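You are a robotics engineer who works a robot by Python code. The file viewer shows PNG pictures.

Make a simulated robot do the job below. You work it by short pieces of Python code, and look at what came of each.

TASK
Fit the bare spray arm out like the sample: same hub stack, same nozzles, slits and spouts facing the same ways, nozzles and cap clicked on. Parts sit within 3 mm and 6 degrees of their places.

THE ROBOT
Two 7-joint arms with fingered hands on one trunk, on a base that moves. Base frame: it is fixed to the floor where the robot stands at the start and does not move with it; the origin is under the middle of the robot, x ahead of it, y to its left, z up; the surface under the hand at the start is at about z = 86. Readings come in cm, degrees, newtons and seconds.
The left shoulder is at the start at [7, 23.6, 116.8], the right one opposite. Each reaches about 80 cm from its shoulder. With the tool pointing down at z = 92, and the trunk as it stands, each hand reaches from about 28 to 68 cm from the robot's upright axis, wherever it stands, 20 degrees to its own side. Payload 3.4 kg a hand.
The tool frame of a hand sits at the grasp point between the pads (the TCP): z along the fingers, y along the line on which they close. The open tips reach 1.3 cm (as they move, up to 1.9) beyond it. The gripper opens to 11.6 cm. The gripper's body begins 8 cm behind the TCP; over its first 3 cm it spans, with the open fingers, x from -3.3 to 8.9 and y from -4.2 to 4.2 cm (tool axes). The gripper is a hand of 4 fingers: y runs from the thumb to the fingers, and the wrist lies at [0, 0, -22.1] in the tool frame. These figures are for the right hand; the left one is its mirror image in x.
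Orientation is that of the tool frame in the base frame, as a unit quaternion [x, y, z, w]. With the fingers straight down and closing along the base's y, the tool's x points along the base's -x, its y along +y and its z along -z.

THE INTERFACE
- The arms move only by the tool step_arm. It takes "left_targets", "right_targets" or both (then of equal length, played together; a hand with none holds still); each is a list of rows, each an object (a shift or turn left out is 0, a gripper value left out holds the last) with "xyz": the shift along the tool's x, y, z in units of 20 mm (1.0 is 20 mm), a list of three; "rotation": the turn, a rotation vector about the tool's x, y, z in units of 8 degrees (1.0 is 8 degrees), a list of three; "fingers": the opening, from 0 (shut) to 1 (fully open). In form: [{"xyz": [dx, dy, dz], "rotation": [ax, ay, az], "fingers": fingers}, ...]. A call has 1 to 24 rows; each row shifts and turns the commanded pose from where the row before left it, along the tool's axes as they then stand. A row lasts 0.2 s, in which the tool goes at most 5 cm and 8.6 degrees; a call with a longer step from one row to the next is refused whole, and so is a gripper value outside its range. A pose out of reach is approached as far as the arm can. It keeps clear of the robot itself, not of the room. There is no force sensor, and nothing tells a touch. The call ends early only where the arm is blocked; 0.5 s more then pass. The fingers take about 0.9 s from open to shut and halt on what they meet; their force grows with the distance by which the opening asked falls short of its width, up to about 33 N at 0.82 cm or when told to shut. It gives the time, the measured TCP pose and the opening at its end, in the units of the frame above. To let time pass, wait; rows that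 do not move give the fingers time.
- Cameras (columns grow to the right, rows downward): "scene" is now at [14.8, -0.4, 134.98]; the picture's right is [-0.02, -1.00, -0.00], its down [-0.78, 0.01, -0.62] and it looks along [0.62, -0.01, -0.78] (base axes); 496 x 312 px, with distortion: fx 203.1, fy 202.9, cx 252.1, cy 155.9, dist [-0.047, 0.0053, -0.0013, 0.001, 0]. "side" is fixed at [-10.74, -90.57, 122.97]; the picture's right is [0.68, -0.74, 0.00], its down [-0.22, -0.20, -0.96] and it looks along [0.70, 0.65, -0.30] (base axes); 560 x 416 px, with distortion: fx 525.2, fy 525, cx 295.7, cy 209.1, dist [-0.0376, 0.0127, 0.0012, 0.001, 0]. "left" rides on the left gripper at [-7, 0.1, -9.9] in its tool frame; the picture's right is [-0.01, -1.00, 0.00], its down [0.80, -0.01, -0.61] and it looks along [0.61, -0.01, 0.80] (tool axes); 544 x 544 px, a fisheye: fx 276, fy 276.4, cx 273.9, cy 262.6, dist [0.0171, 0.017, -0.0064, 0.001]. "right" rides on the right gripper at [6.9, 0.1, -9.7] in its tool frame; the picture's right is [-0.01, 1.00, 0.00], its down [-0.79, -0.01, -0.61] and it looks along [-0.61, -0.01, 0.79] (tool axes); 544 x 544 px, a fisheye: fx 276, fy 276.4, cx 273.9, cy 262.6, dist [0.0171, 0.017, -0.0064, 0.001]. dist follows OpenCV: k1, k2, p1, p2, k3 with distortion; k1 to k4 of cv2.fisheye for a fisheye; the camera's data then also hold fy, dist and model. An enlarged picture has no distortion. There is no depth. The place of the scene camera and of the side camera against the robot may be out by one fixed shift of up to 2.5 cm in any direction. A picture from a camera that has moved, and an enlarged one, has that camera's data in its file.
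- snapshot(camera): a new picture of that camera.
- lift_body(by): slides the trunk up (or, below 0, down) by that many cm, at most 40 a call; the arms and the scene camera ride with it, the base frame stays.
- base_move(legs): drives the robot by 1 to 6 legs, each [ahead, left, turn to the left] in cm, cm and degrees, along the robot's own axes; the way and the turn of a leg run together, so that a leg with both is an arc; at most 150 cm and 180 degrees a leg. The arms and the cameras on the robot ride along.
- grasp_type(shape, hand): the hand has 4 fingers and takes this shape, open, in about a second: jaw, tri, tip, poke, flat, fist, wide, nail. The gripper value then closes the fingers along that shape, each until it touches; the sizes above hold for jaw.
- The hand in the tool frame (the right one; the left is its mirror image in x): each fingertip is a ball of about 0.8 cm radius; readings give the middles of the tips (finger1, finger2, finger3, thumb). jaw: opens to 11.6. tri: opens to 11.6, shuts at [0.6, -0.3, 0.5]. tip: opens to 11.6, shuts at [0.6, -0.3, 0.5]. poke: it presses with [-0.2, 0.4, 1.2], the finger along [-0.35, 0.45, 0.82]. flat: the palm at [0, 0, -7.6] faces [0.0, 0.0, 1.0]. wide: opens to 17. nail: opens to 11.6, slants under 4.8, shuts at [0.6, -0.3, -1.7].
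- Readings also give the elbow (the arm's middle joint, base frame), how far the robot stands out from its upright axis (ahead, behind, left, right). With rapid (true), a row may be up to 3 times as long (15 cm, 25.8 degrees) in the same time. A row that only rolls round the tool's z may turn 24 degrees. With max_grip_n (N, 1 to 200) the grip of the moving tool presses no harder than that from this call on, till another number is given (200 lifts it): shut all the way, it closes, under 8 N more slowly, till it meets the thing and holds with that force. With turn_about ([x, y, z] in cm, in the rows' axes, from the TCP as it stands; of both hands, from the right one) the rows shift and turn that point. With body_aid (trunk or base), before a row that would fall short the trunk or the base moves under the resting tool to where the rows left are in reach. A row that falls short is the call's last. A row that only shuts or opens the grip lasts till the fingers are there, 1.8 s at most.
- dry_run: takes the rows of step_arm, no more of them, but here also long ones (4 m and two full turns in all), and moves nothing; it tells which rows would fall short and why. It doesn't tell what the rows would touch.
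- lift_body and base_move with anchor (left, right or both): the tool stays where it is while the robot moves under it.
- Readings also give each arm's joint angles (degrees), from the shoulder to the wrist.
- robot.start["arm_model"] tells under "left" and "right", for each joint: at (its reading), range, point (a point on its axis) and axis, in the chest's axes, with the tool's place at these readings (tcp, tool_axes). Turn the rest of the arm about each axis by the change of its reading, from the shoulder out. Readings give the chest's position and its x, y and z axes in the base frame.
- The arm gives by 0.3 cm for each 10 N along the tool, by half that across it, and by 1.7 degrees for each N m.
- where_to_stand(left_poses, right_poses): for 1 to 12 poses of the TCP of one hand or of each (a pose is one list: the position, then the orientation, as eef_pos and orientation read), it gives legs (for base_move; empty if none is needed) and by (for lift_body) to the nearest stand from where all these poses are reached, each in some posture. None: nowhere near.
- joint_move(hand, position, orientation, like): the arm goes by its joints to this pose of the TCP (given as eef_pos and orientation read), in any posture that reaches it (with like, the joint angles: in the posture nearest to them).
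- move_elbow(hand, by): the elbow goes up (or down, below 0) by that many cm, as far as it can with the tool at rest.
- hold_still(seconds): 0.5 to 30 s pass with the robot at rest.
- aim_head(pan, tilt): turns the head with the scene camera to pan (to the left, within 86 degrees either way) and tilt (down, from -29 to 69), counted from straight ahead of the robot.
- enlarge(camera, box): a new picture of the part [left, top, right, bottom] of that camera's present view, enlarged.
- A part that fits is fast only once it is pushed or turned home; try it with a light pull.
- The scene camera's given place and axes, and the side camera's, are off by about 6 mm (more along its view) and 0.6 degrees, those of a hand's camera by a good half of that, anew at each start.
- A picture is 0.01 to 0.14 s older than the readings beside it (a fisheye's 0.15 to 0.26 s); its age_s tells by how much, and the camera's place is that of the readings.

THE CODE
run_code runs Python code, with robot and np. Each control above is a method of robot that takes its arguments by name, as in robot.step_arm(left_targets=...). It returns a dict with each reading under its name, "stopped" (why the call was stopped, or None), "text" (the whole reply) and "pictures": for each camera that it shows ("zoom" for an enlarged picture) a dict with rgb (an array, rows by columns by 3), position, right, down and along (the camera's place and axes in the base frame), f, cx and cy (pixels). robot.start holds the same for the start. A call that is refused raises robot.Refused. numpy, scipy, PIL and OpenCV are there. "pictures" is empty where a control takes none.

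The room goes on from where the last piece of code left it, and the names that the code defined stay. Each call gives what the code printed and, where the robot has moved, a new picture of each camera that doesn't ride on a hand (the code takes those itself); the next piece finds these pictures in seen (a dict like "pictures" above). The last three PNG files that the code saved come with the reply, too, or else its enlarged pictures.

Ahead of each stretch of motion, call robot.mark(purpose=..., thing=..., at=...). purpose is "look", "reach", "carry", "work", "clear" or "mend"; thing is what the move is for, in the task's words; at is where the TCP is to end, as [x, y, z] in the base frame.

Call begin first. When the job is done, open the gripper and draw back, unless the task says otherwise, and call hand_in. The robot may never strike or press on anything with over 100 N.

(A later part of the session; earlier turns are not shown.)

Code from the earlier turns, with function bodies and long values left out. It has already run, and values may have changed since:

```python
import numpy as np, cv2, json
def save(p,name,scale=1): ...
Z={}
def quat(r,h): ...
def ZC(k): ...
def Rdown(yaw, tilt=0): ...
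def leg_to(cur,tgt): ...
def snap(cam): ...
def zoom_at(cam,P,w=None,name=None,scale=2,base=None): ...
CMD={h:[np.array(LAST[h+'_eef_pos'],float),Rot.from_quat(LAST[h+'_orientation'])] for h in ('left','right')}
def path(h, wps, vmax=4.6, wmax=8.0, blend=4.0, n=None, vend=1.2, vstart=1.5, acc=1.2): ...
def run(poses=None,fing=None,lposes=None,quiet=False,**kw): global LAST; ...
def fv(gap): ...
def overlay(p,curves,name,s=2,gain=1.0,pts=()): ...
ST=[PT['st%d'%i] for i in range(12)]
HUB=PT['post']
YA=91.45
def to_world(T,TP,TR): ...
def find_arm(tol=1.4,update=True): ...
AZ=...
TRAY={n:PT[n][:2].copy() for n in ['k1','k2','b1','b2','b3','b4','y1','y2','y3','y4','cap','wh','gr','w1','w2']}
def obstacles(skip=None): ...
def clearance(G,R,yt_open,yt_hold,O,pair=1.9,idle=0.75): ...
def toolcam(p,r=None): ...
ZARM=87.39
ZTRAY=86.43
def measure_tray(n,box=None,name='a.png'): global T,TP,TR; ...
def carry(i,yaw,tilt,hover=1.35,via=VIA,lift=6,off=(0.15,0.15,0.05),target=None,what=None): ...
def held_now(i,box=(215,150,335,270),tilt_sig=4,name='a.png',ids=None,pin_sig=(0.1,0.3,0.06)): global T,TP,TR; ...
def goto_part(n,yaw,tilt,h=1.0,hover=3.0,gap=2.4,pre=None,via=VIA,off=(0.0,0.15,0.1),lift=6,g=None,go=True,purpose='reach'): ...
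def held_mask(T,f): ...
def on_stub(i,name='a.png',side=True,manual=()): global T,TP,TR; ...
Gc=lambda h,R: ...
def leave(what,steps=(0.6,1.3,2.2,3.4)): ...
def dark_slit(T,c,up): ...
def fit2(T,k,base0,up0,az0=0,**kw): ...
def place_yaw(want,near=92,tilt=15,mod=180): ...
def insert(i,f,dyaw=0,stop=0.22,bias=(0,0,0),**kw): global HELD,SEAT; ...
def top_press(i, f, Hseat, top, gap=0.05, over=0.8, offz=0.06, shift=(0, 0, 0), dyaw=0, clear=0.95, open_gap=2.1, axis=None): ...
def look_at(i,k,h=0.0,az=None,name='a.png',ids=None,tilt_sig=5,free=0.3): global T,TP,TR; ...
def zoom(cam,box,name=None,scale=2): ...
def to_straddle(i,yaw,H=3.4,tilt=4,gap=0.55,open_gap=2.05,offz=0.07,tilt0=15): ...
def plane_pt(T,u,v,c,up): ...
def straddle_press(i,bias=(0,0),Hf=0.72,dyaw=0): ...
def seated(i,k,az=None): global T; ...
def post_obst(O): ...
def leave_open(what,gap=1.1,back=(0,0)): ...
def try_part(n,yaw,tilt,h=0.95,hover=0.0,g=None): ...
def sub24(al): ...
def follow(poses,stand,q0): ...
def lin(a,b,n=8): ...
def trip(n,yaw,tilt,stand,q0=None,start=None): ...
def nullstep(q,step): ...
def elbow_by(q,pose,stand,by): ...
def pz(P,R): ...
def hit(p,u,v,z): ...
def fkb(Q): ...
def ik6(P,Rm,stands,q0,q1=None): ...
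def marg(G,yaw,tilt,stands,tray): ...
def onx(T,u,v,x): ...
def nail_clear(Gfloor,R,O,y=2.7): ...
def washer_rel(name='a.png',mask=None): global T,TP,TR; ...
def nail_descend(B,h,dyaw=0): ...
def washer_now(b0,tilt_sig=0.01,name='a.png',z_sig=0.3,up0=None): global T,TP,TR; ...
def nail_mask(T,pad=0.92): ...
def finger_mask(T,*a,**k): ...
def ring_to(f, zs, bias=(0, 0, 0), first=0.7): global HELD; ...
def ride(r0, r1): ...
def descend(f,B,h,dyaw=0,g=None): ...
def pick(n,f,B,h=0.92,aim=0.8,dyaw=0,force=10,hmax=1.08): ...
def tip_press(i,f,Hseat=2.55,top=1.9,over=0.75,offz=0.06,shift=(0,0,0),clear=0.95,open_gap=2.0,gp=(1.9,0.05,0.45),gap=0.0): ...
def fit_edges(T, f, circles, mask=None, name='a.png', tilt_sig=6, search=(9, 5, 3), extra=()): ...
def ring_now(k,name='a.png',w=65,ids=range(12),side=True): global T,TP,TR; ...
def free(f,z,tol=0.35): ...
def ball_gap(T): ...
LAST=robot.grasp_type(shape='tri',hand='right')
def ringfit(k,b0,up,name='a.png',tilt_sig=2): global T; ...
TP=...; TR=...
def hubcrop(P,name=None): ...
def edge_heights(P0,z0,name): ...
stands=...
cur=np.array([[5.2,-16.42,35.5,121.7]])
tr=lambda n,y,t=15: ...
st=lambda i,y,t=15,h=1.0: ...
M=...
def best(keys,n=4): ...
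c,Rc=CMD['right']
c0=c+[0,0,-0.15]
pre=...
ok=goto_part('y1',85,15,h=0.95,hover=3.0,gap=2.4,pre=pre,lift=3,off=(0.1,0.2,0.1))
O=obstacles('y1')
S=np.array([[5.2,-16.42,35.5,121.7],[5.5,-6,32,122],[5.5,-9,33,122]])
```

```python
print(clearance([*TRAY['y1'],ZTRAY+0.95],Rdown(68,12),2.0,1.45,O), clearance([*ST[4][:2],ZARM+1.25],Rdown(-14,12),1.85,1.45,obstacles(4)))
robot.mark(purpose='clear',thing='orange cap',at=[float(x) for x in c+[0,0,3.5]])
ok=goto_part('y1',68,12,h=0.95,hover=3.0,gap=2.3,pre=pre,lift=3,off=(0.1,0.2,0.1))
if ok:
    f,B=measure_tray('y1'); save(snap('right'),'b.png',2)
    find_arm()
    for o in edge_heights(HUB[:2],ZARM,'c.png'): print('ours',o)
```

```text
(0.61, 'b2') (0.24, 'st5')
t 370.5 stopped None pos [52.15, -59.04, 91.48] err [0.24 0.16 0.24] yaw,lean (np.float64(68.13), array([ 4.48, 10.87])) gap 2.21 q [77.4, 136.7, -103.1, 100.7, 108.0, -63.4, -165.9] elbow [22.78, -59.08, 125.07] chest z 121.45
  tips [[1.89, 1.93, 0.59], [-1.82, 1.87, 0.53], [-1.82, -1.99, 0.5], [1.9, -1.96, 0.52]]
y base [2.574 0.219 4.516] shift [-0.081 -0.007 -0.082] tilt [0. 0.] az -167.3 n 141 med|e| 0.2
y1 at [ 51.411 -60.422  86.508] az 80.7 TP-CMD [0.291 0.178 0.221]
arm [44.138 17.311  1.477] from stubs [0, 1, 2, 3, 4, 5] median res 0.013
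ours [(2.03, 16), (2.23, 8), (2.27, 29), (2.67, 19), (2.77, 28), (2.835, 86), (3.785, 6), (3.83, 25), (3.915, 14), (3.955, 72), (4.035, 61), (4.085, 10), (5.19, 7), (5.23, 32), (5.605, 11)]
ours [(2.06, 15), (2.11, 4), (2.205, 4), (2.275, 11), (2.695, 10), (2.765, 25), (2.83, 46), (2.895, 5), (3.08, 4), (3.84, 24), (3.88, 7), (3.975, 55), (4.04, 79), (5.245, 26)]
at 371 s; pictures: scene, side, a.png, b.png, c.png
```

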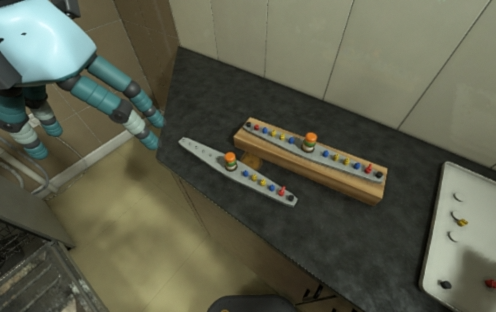

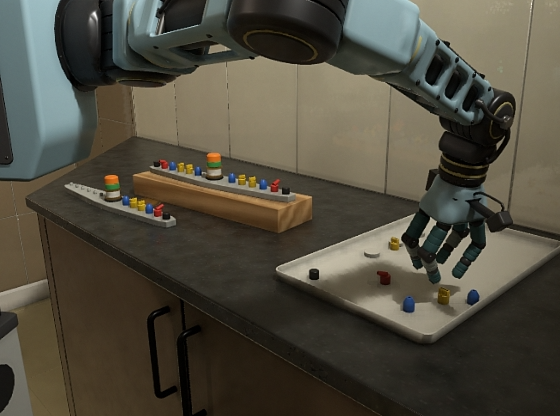

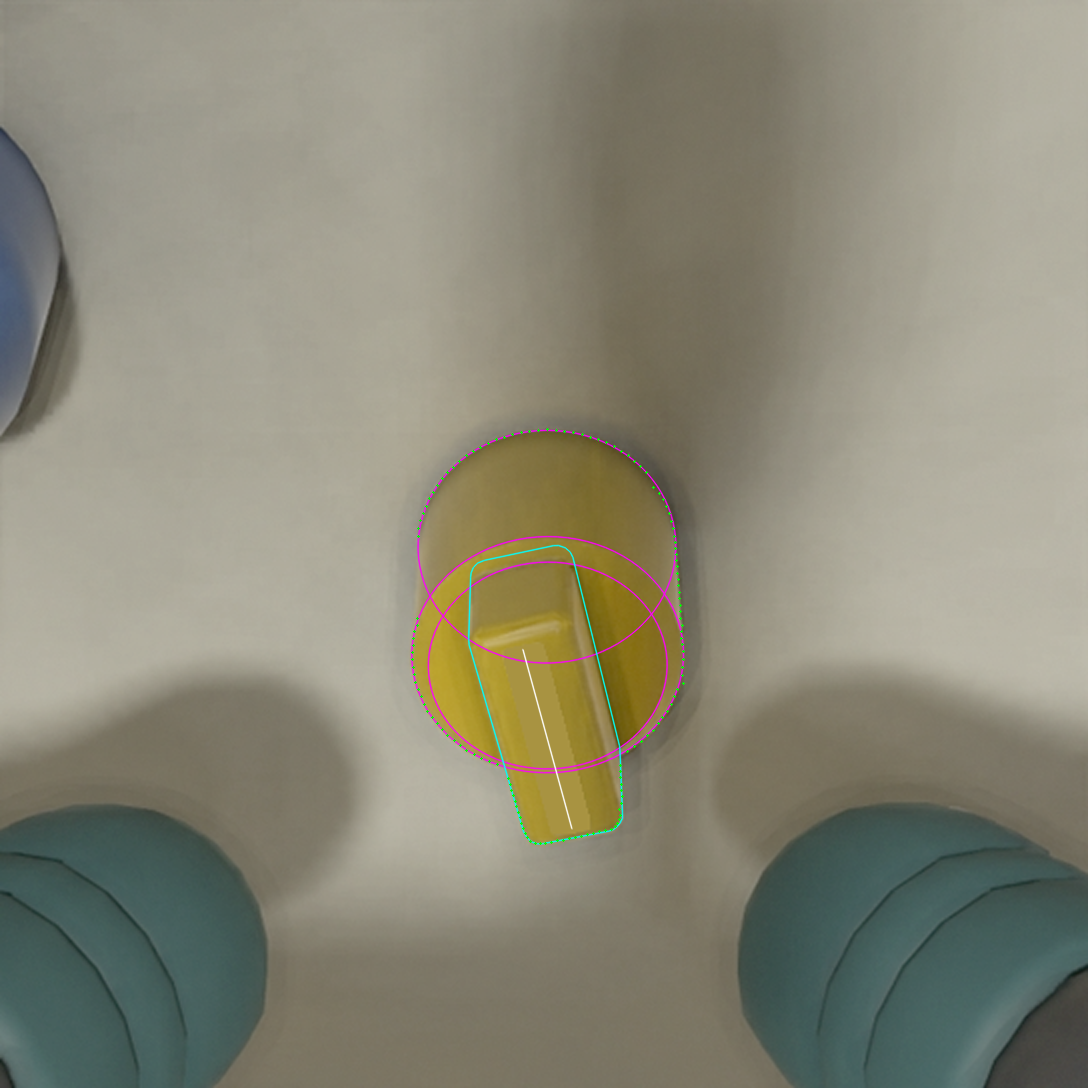

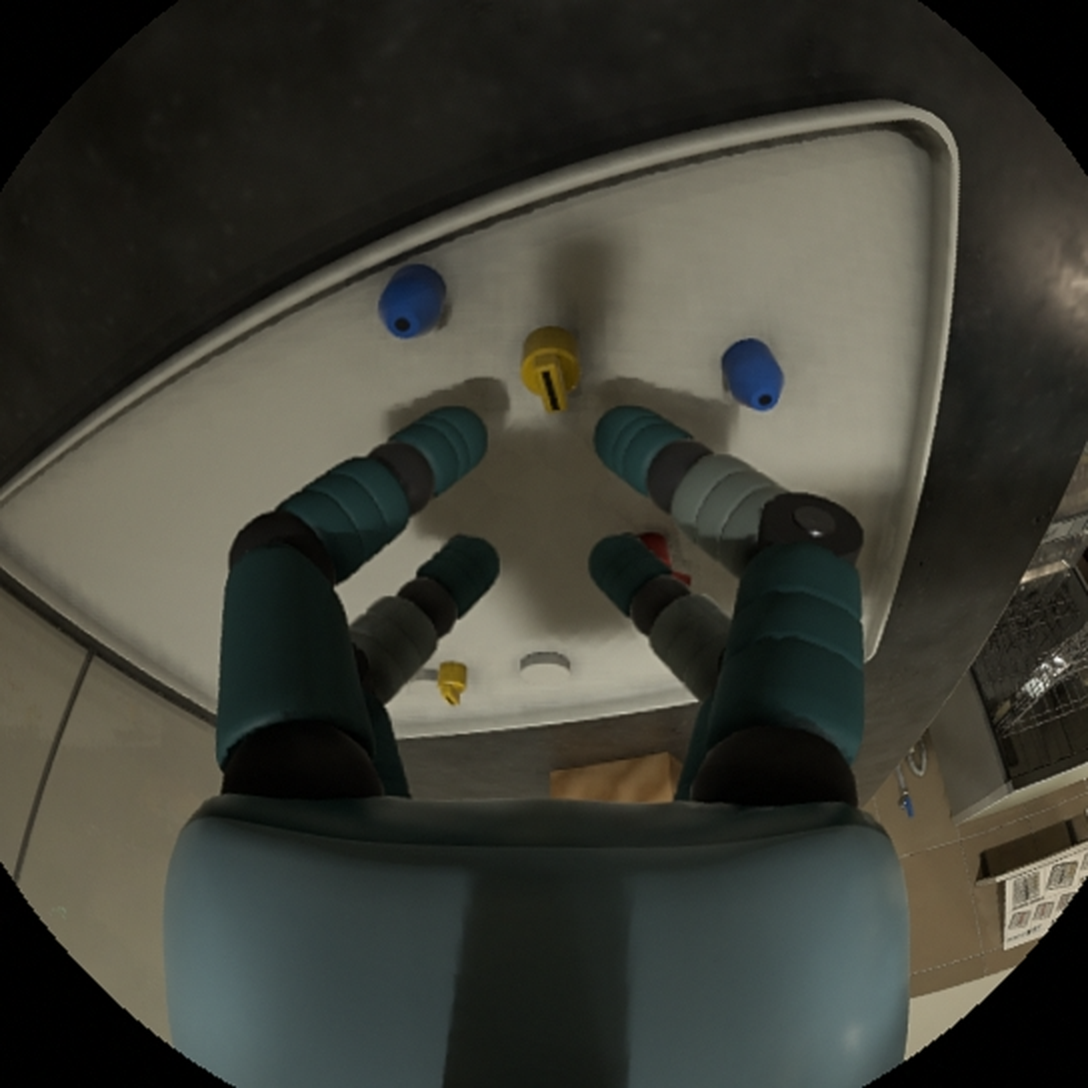

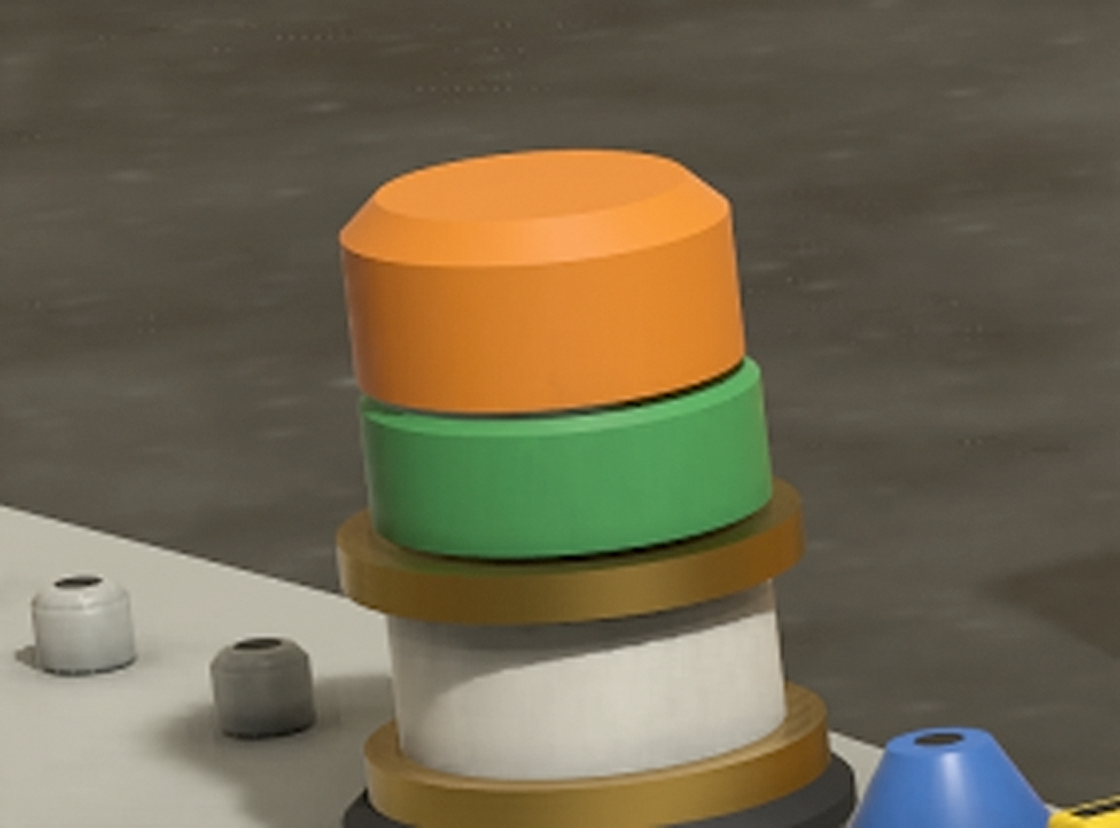

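```python
Wq=to_world(toolcam(snap('right')),TP,TR)
print('b2 top',hit(Wq,402,324,B[2]+1.95),'b1 top',hit(Wq,765,399,B[2]+1.95))
for z in (1.0,1.3,1.55): print(z,[hit(Wq,u,v,B[2]+z)[:2].round(2) for u,v in [(300,296),(400,250),(500,208)]])
AZ['y1']=80.7
print(pick('y1',f,B))
```

```text
b2 top [ 53.92  -63.663  88.458] b1 top [ 46.14  -58.157  88.458]
1.0 [array([ 56.37, -65.29]), array([ 53.36, -65.1 ]), array([ 50.77, -65.01])]
1.3 [array([ 56.18, -65.36]), array([ 53.24, -65.17]), array([ 50.72, -65.08])]
1.55 [array([ 56.02, -65.41]), array([ 53.14, -65.22]), array([ 50.67, -65.14])]
t 371.9 stopped None pos [52.05, -58.92, 88.23] err [0.27 0.05 0.19] yaw,lean (np.float64(68.13), array([ 4.48, 10.87])) gap 2.22 q [79.0, 134.6, -108.9, 99.5, 106.8, -58.8, -166.3] elbow [23.2, -59.22, 123.64] chest z 121.46
  tips [[1.89, 1.93, 0.59], [-1.82, 1.87, 0.53], [-1.82, -1.99, 0.5], [1.9, -1.96, 0.52]]
y base [ 2.27  -0.229  1.614] shift [-0.027 -0.01   0.003] tilt [ 0. -0.] az -167.6 n 157 med|e| 0.17
pinch rel. base [-0.128 -0.231  1.093] az 80.4
t 374.0 stopped None pos [52.05, -59.0, 88.25] err [0.11 0.17 0.3 ] yaw,lean (np.float64(68.12), array([ 4.39, 10.81])) gap 0.68 q [79.1, 134.2, -108.9, 98.7, 107.0, -59.1, -166.7] elbow [23.16, -59.47, 124.01] chest z 121.45
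  tips [[1.94, 1.5, 0.54], [-1.96, 0.47, 0.37], [-1.87, -0.62, 0.45], [1.9, -1.12, 0.41]]
y base [2.15  0.16  1.283] shift [0.136 0.039 0.19 ] tilt [1.182 1.036] az -166.4 n 105 med|e| 0.37
held: pinch rel. base [-0.093  0.174  0.741]
y base [2.111 0.139 1.372] shift [-0.063 -0.046 -0.071] tilt [-1.291 -0.121] az -165.4 n 110 med|e| 0.18
tip distance 2.7 moved 0.1
True
at 375 s; pictures: scene, side, b.png, a.png, c.png
```

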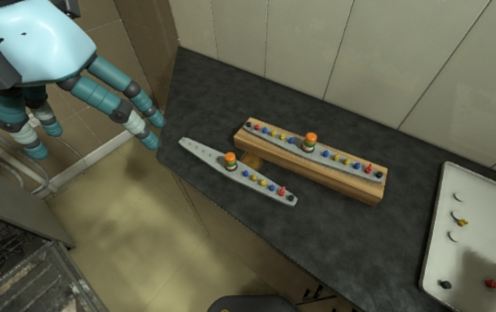

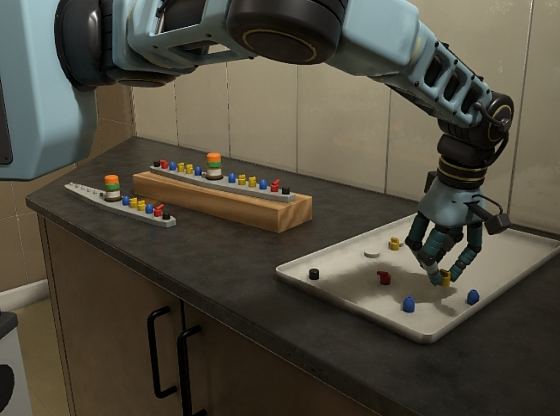

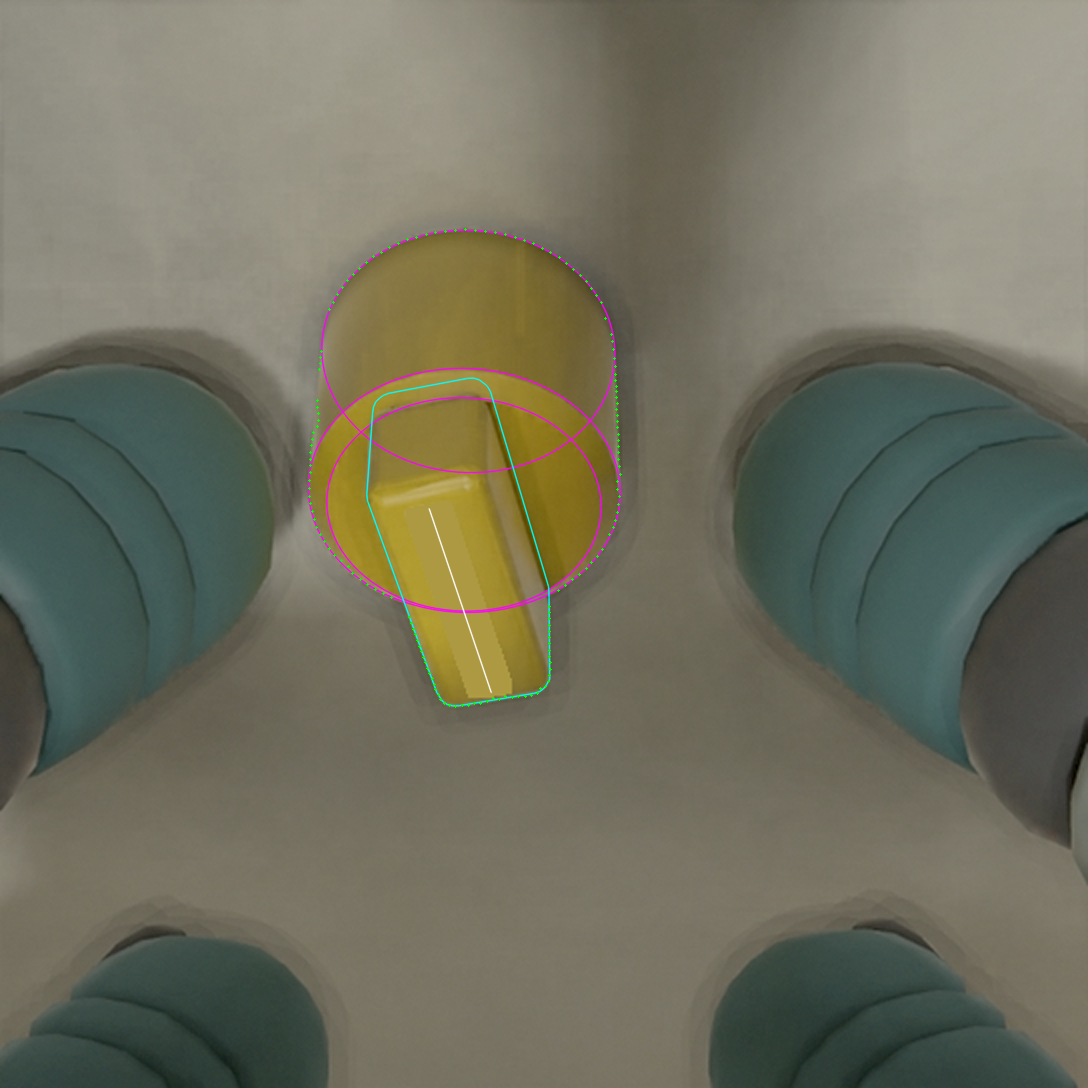

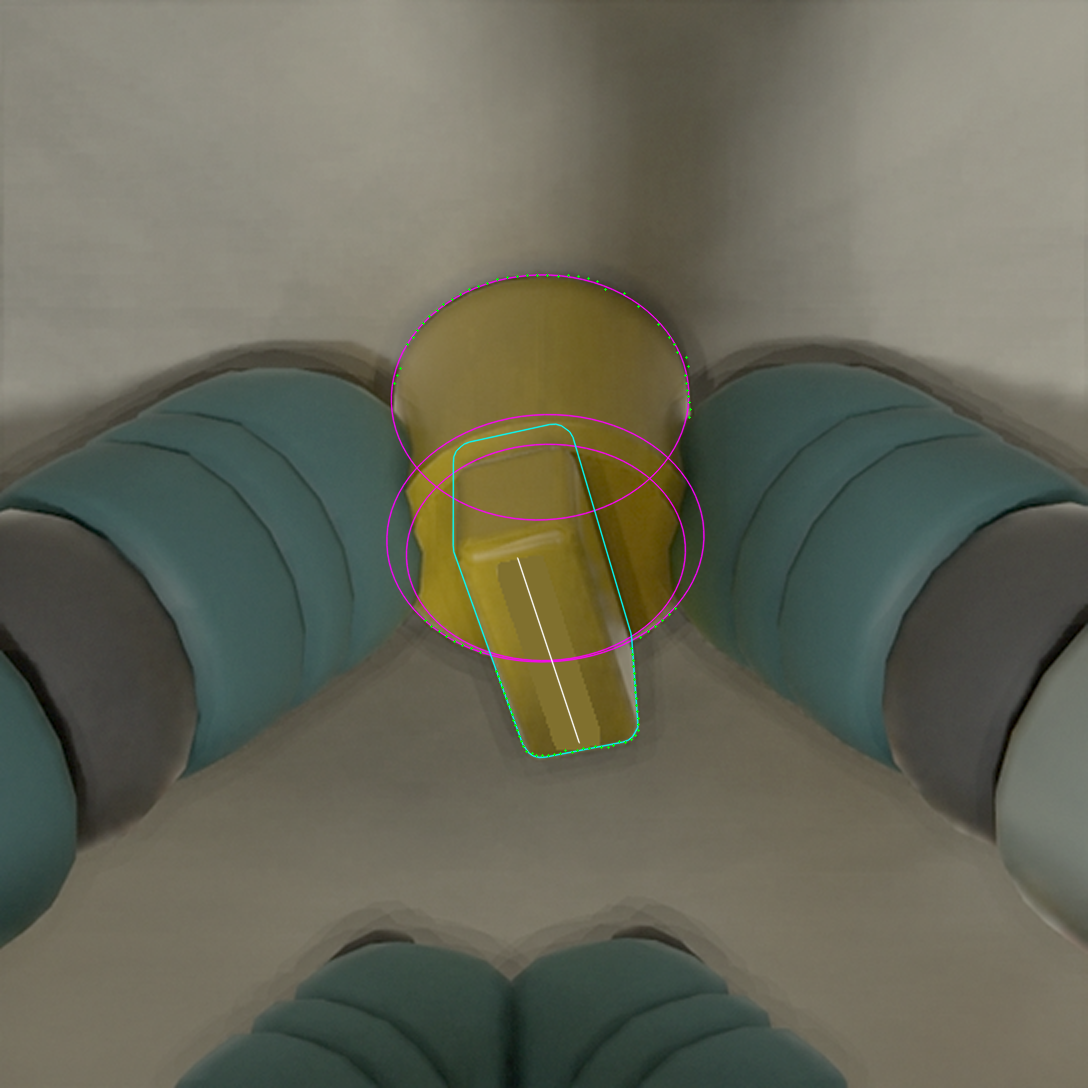

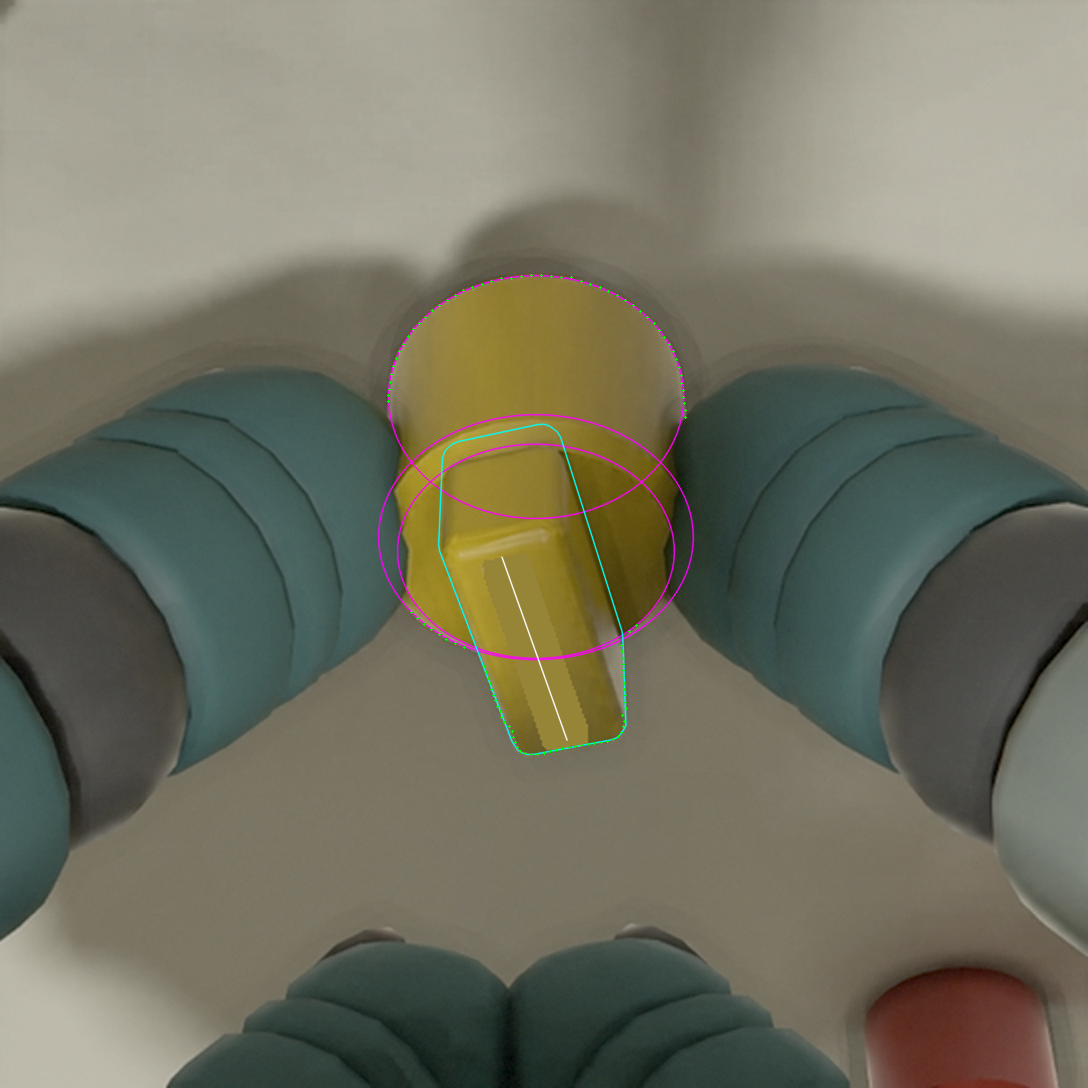

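```python
TRAY['b2']=np.array([53.86,-63.85]); TRAY['b1']=np.array([46.08,-58.35]); del TRAY['y1']
c,Rc=CMD['right']; robot.mark(purpose='carry',thing='yellow nozzle',at=[float(x) for x in ST[4]+[1.8,0,3]])
run(path('right',[(c+[0,2,3.5],Rdown(62,12)),(c+[1,8,5.5],Rdown(50,12))],vmax=3.5,vstart=1.2,vend=1.0,acc=1.2),quiet=True)
r0=LAST; leg=leg_to(r0['robot x, y, heading'],(5.4,-6.3,32.5)); print(leg)
LAST=robot.base_move(legs=[leg]); print(LAST['stopped'],LAST['robot x, y, heading'],LAST['chest position'],LAST['time_s']); ride(r0,LAST)
print(np.array(LAST['right_eef_pos'])-CMD['right'][0], np.degrees((quat(LAST,'right')*CMD['right'][1].inv()).as_rotvec()))
yaw=place_yaw(YA-90,near=-12,tilt=12); print(yaw)
ok=carry(4,yaw,12,via=([52,-20,99],[47.5,12,99.5]),lift=0.5,off=(0.12,0.3,0.1))
print(ok)
if ok: f=held_now(4,ids=range(12))
```

```text
[5.825505131208759, 8.27896734028026, -3.0000000000000004]
None [5.31, -6.74, 32.5] [5.55, -6.59, 121.47] 378.9
[0.144 0.081 0.283] [0.134 0.027 0.211]
-12.870854307364283
t 383.6 stopped None pos [45.47, 25.28, 91.32] err [-0.03  0.4   0.18] yaw,lean (np.float64(-12.79), array([11.49, -2.9 ])) gap 0.58 q [75.4, -4.9, -86.2, 62.8, 63.7, -92.5, 22.8] elbow [43.1, -3.97, 115.29] chest z 121.72
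  tips [[1.94, 1.5, 0.54], [-1.85, 0.6, 0.42], [-1.91, -0.76, 0.43], [1.9, -1.2, 0.58]]
True
marks [(0, 0.76, 0.46), (1, 0.87, 0.47), (2, 0.95, 0.29), (3, 0.96, 0.24), (4, 0.98, 0.26), (5, 0.96, 0.25)] used [(1, 0.002), (2, 0.002), (3, 0.002), (4, 0.003), (5, 0.004)] dpose [ 0.088  0.012 -0.03   0.091 -0.023  0.151]
y base [2.104 0.175 1.349] shift [ 0.007 -0.027  0.013] tilt [-0.539 -0.999] az -165.4 n 103 med|e| 0.16
outline az 1.6 slit offset [-0.033  0.002  0.   ] size [0.202 1.245]
base - stub top [-0.007  0.046  1.463] axis lean deg [-0.188 -0.4  ] az 1.7 want 1.5 pinch h 0.8 TP-CMD [0.103 0.316 0.191]
at 384 s; pictures: scene, side, a.png
```

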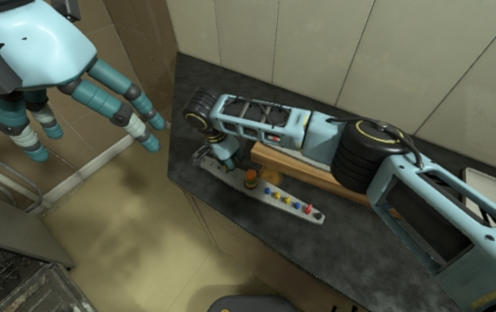

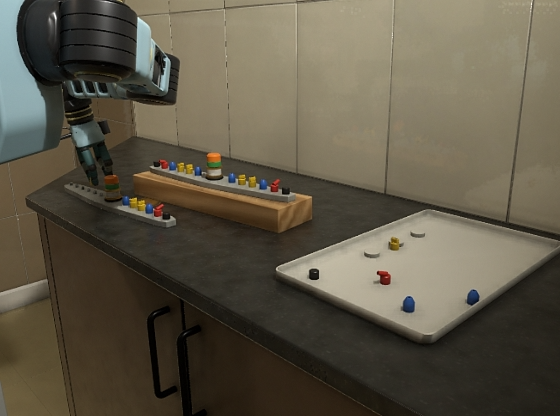

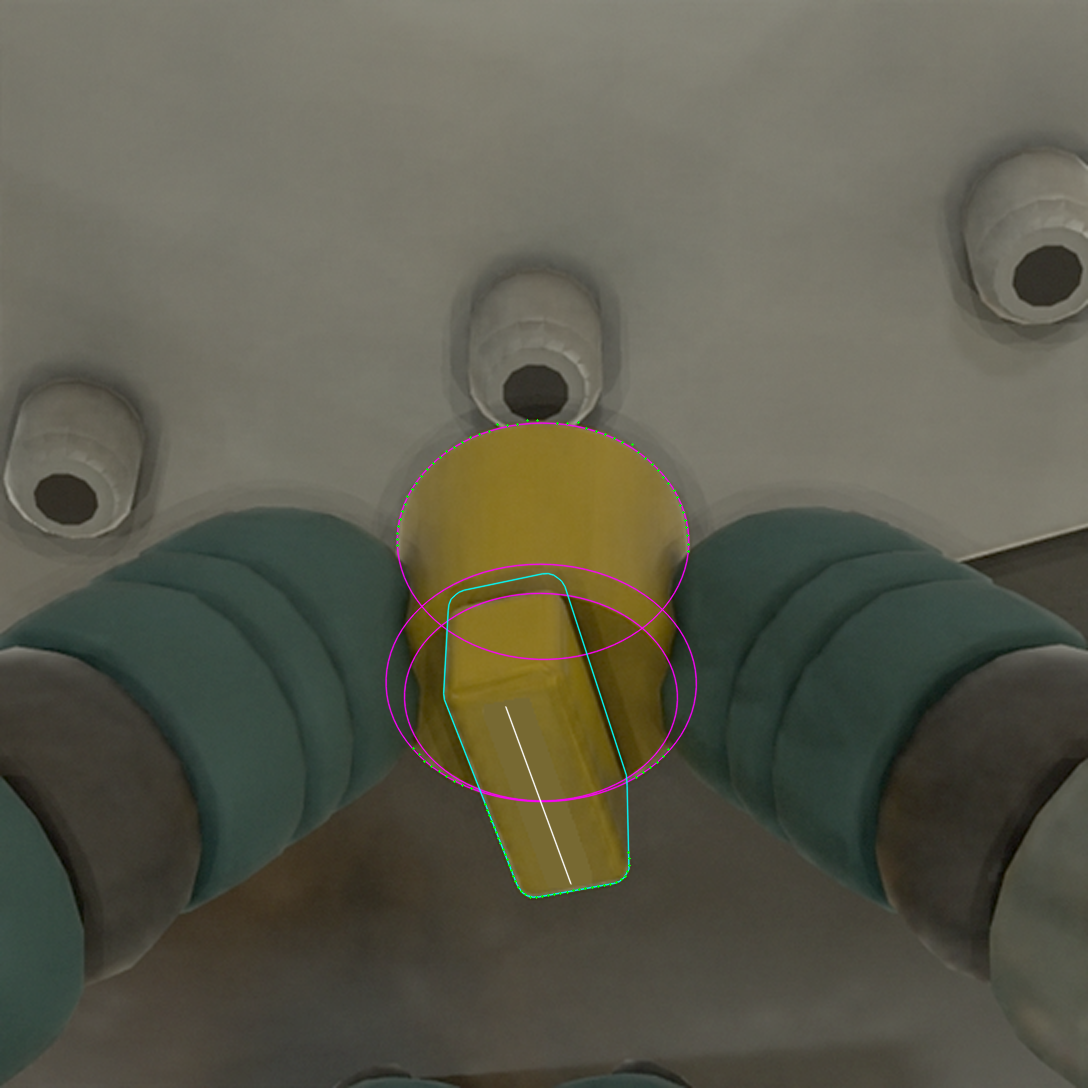

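```python
insert(4,f,dyaw=-0.2,bias=(0,0.07,0))
f=on_stub(4)
```

```text
t 385.4 stopped None pos [45.53, 25.37, 89.59] err [0.02 0.47 0.41] yaw,lean (np.float64(-12.8), array([11.39, -2.77])) gap 0.65 q [73.7, -5.6, -87.1, 60.9, 62.6, -90.6, 22.3] elbow [42.75, -4.16, 114.17] chest z 121.72
  tips [[1.94, 1.5, 0.54], [-1.87, 0.54, 0.43], [-1.94, -0.61, 0.43], [1.89, -1.32, 0.42]]
y base [2.062 0.152 1.297] shift [-0.027  0.031  0.057] tilt [1.643 1.055] az -166.8 n 114 med|e| 0.19
base - seat [-0.008  0.001  0.492] lean [-0.73   1.288] az 1.8  want 1.5 pinch h 0.74 TP-CMD [0.078 0.281 0.398]
at 385 s; pictures: scene, side, a.png, b.png
```

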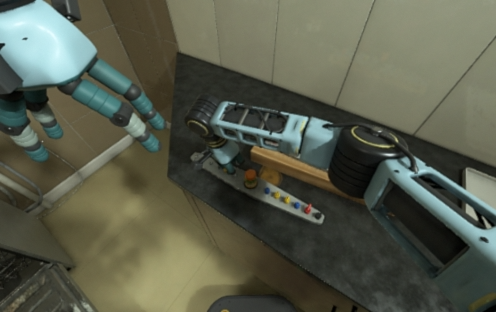

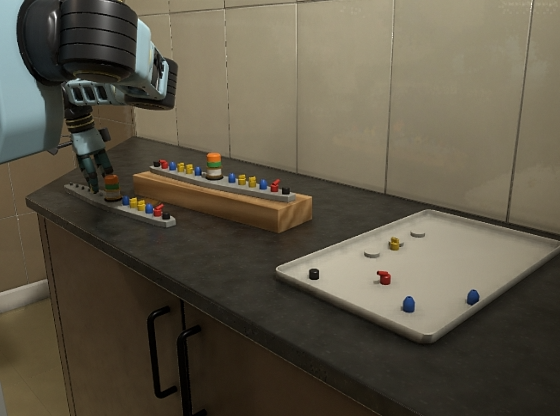

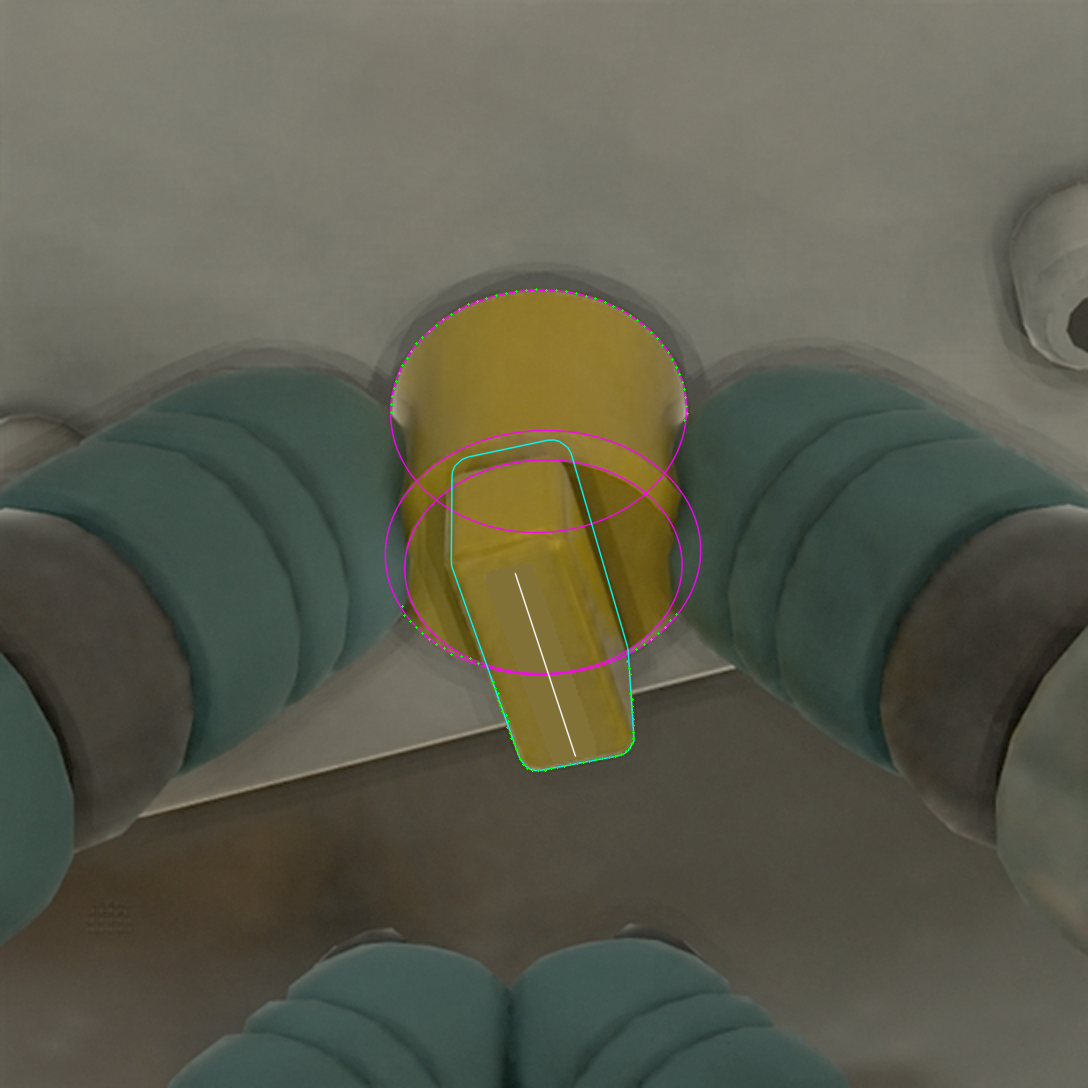

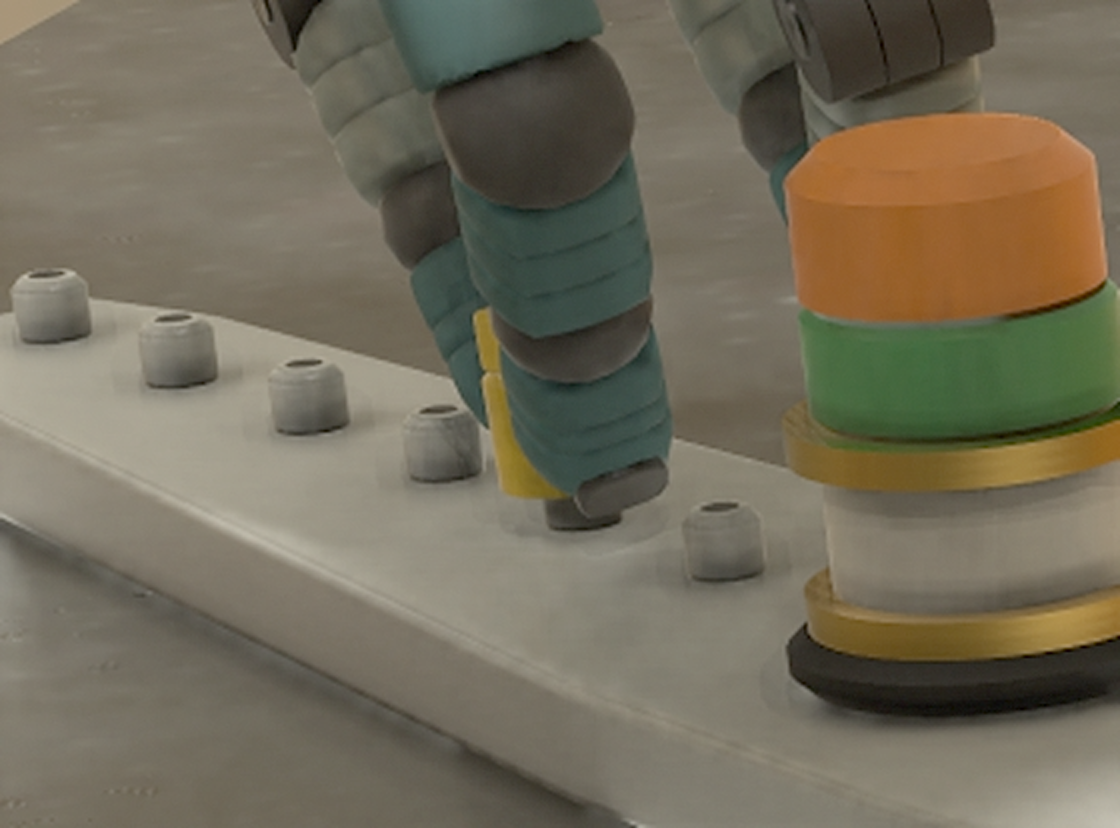

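```python
HELD=f
if to_straddle(4,YA-90,offz=0.16,tilt0=12):
    g=look_at(4,'y',h=0.47,ids=[0,1,2,3,5,6,7])
    Z['d8']=zoom_at('side',ST[4]+[0,0,1],50); overlay(Z['d8'],[],'b.png',gain=1.6)
```

```text
t 388.5 stopped None pos [45.79, 25.68, 91.5] err [0.08 0.18 0.29] yaw,lean (np.float64(1.6), array([4.01, 0.17])) gap 0.69 q [74.6, -2.9, -82.4, 60.8, 68.4, -89.8, 3.6] elbow [44.1, -4.96, 115.1] chest z 121.72
  tips [[1.8, 1.09, 0.43], [-1.88, 1.15, 0.4], [-1.92, -1.01, 0.36], [1.91, -1.06, 0.45]]
no slit seen
y base [2.089 0.108 3.543] shift [-0.002  0.002 -0.005] tilt [1.99  1.487] az 181.3 n 125 med|e| 0.17
base - seat [ 0.002 -0.002  0.465] lean [-1.541  1.948] az 2.9 slit az 7.1 want 1.5 | GP-axis [-0.023 -0.12   3.564] TP-CMD [0.055 0.166 0.324]
at 389 s; pictures: scene, side, a.png, b.png
```

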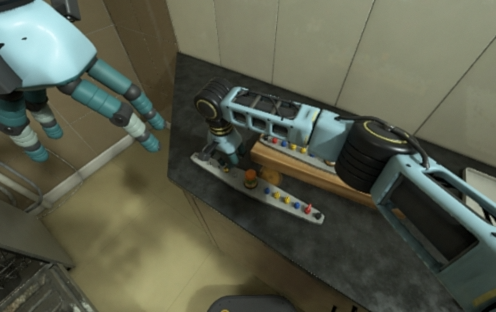

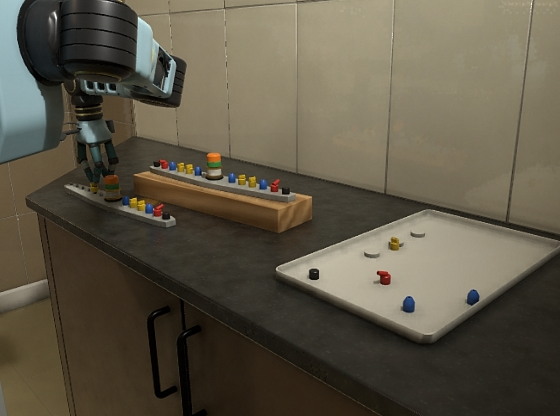

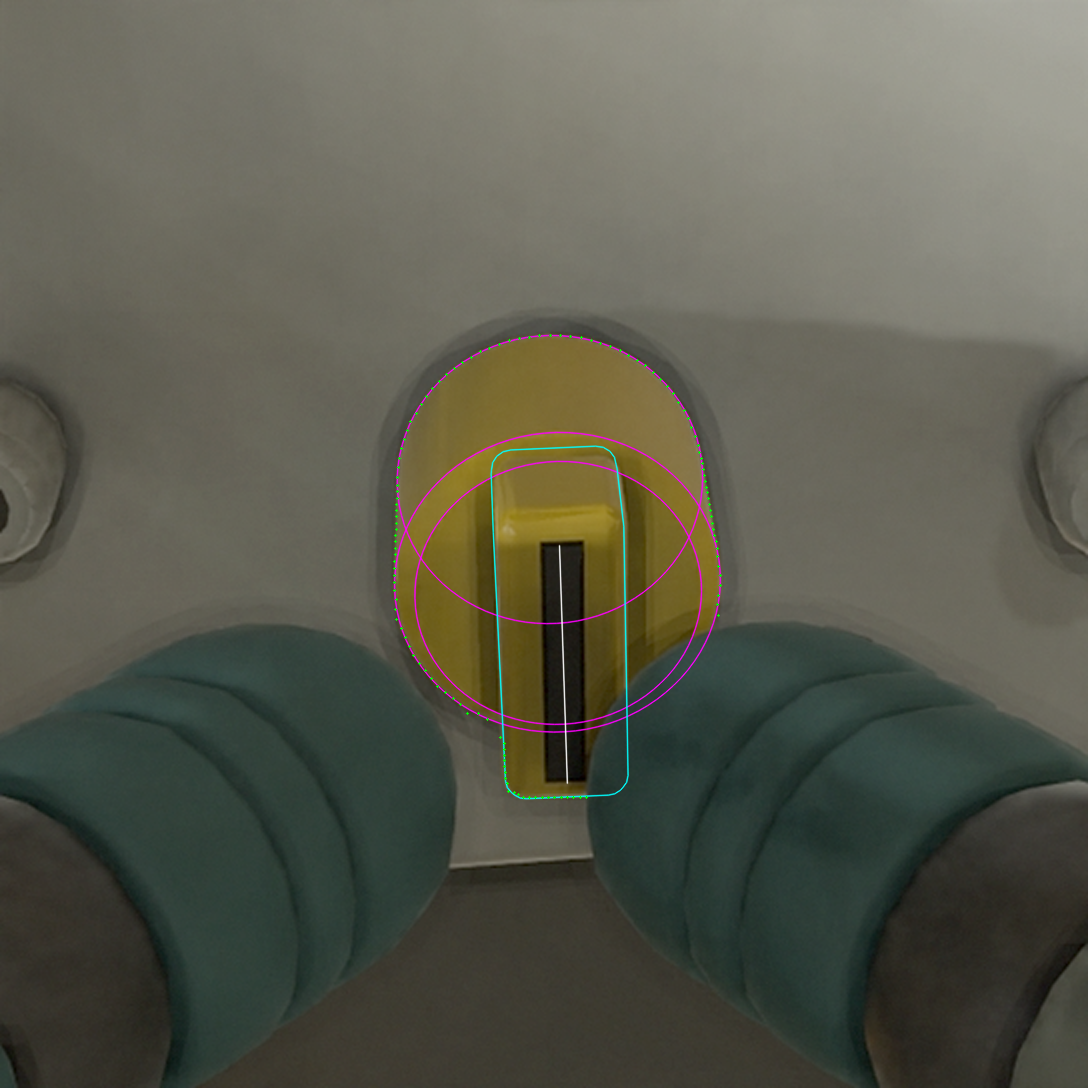

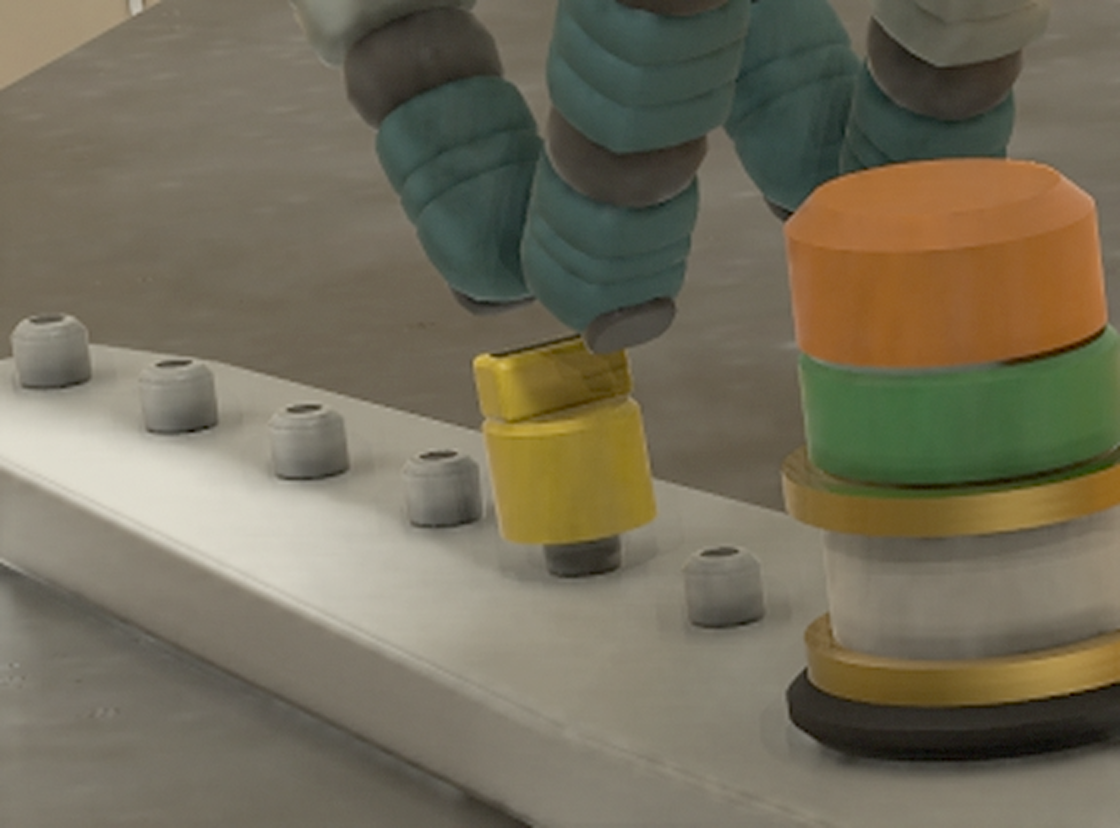

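```python
straddle_press(4,Hf=0.8,bias=(0,0.02))
g=seated(4,'y')
```

```text
t 390.7 stopped None pos [45.88, 25.76, 89.48] err [0.15 0.12 1.03] yaw,lean (np.float64(1.6), array([3.78, 0.28])) gap 0.76 q [74.0, -3.9, -85.0, 57.6, 69.6, -86.5, 2.4] elbow [43.69, -4.74, 114.52] chest z 121.48
  tips [[1.91, 1.22, 0.4], [-1.86, 0.67, 0.38], [-1.87, -0.55, 0.24], [1.81, -1.17, 0.41]]
[ 0.159 -0.053  1.436] TP-CMD [0.217 0.088 0.951]
y base [2.135 0.033 1.914] shift [-0.05   0.007 -0.014] tilt [0.202 0.23 ] az -180.6 n 104 med|e| 0.21
base - seat [ 0.019 -0.005 -0.041] lean [-0.235  0.196] az 0.9 want 1.5
at 391 s; pictures: scene, side, b.png, a.png
```

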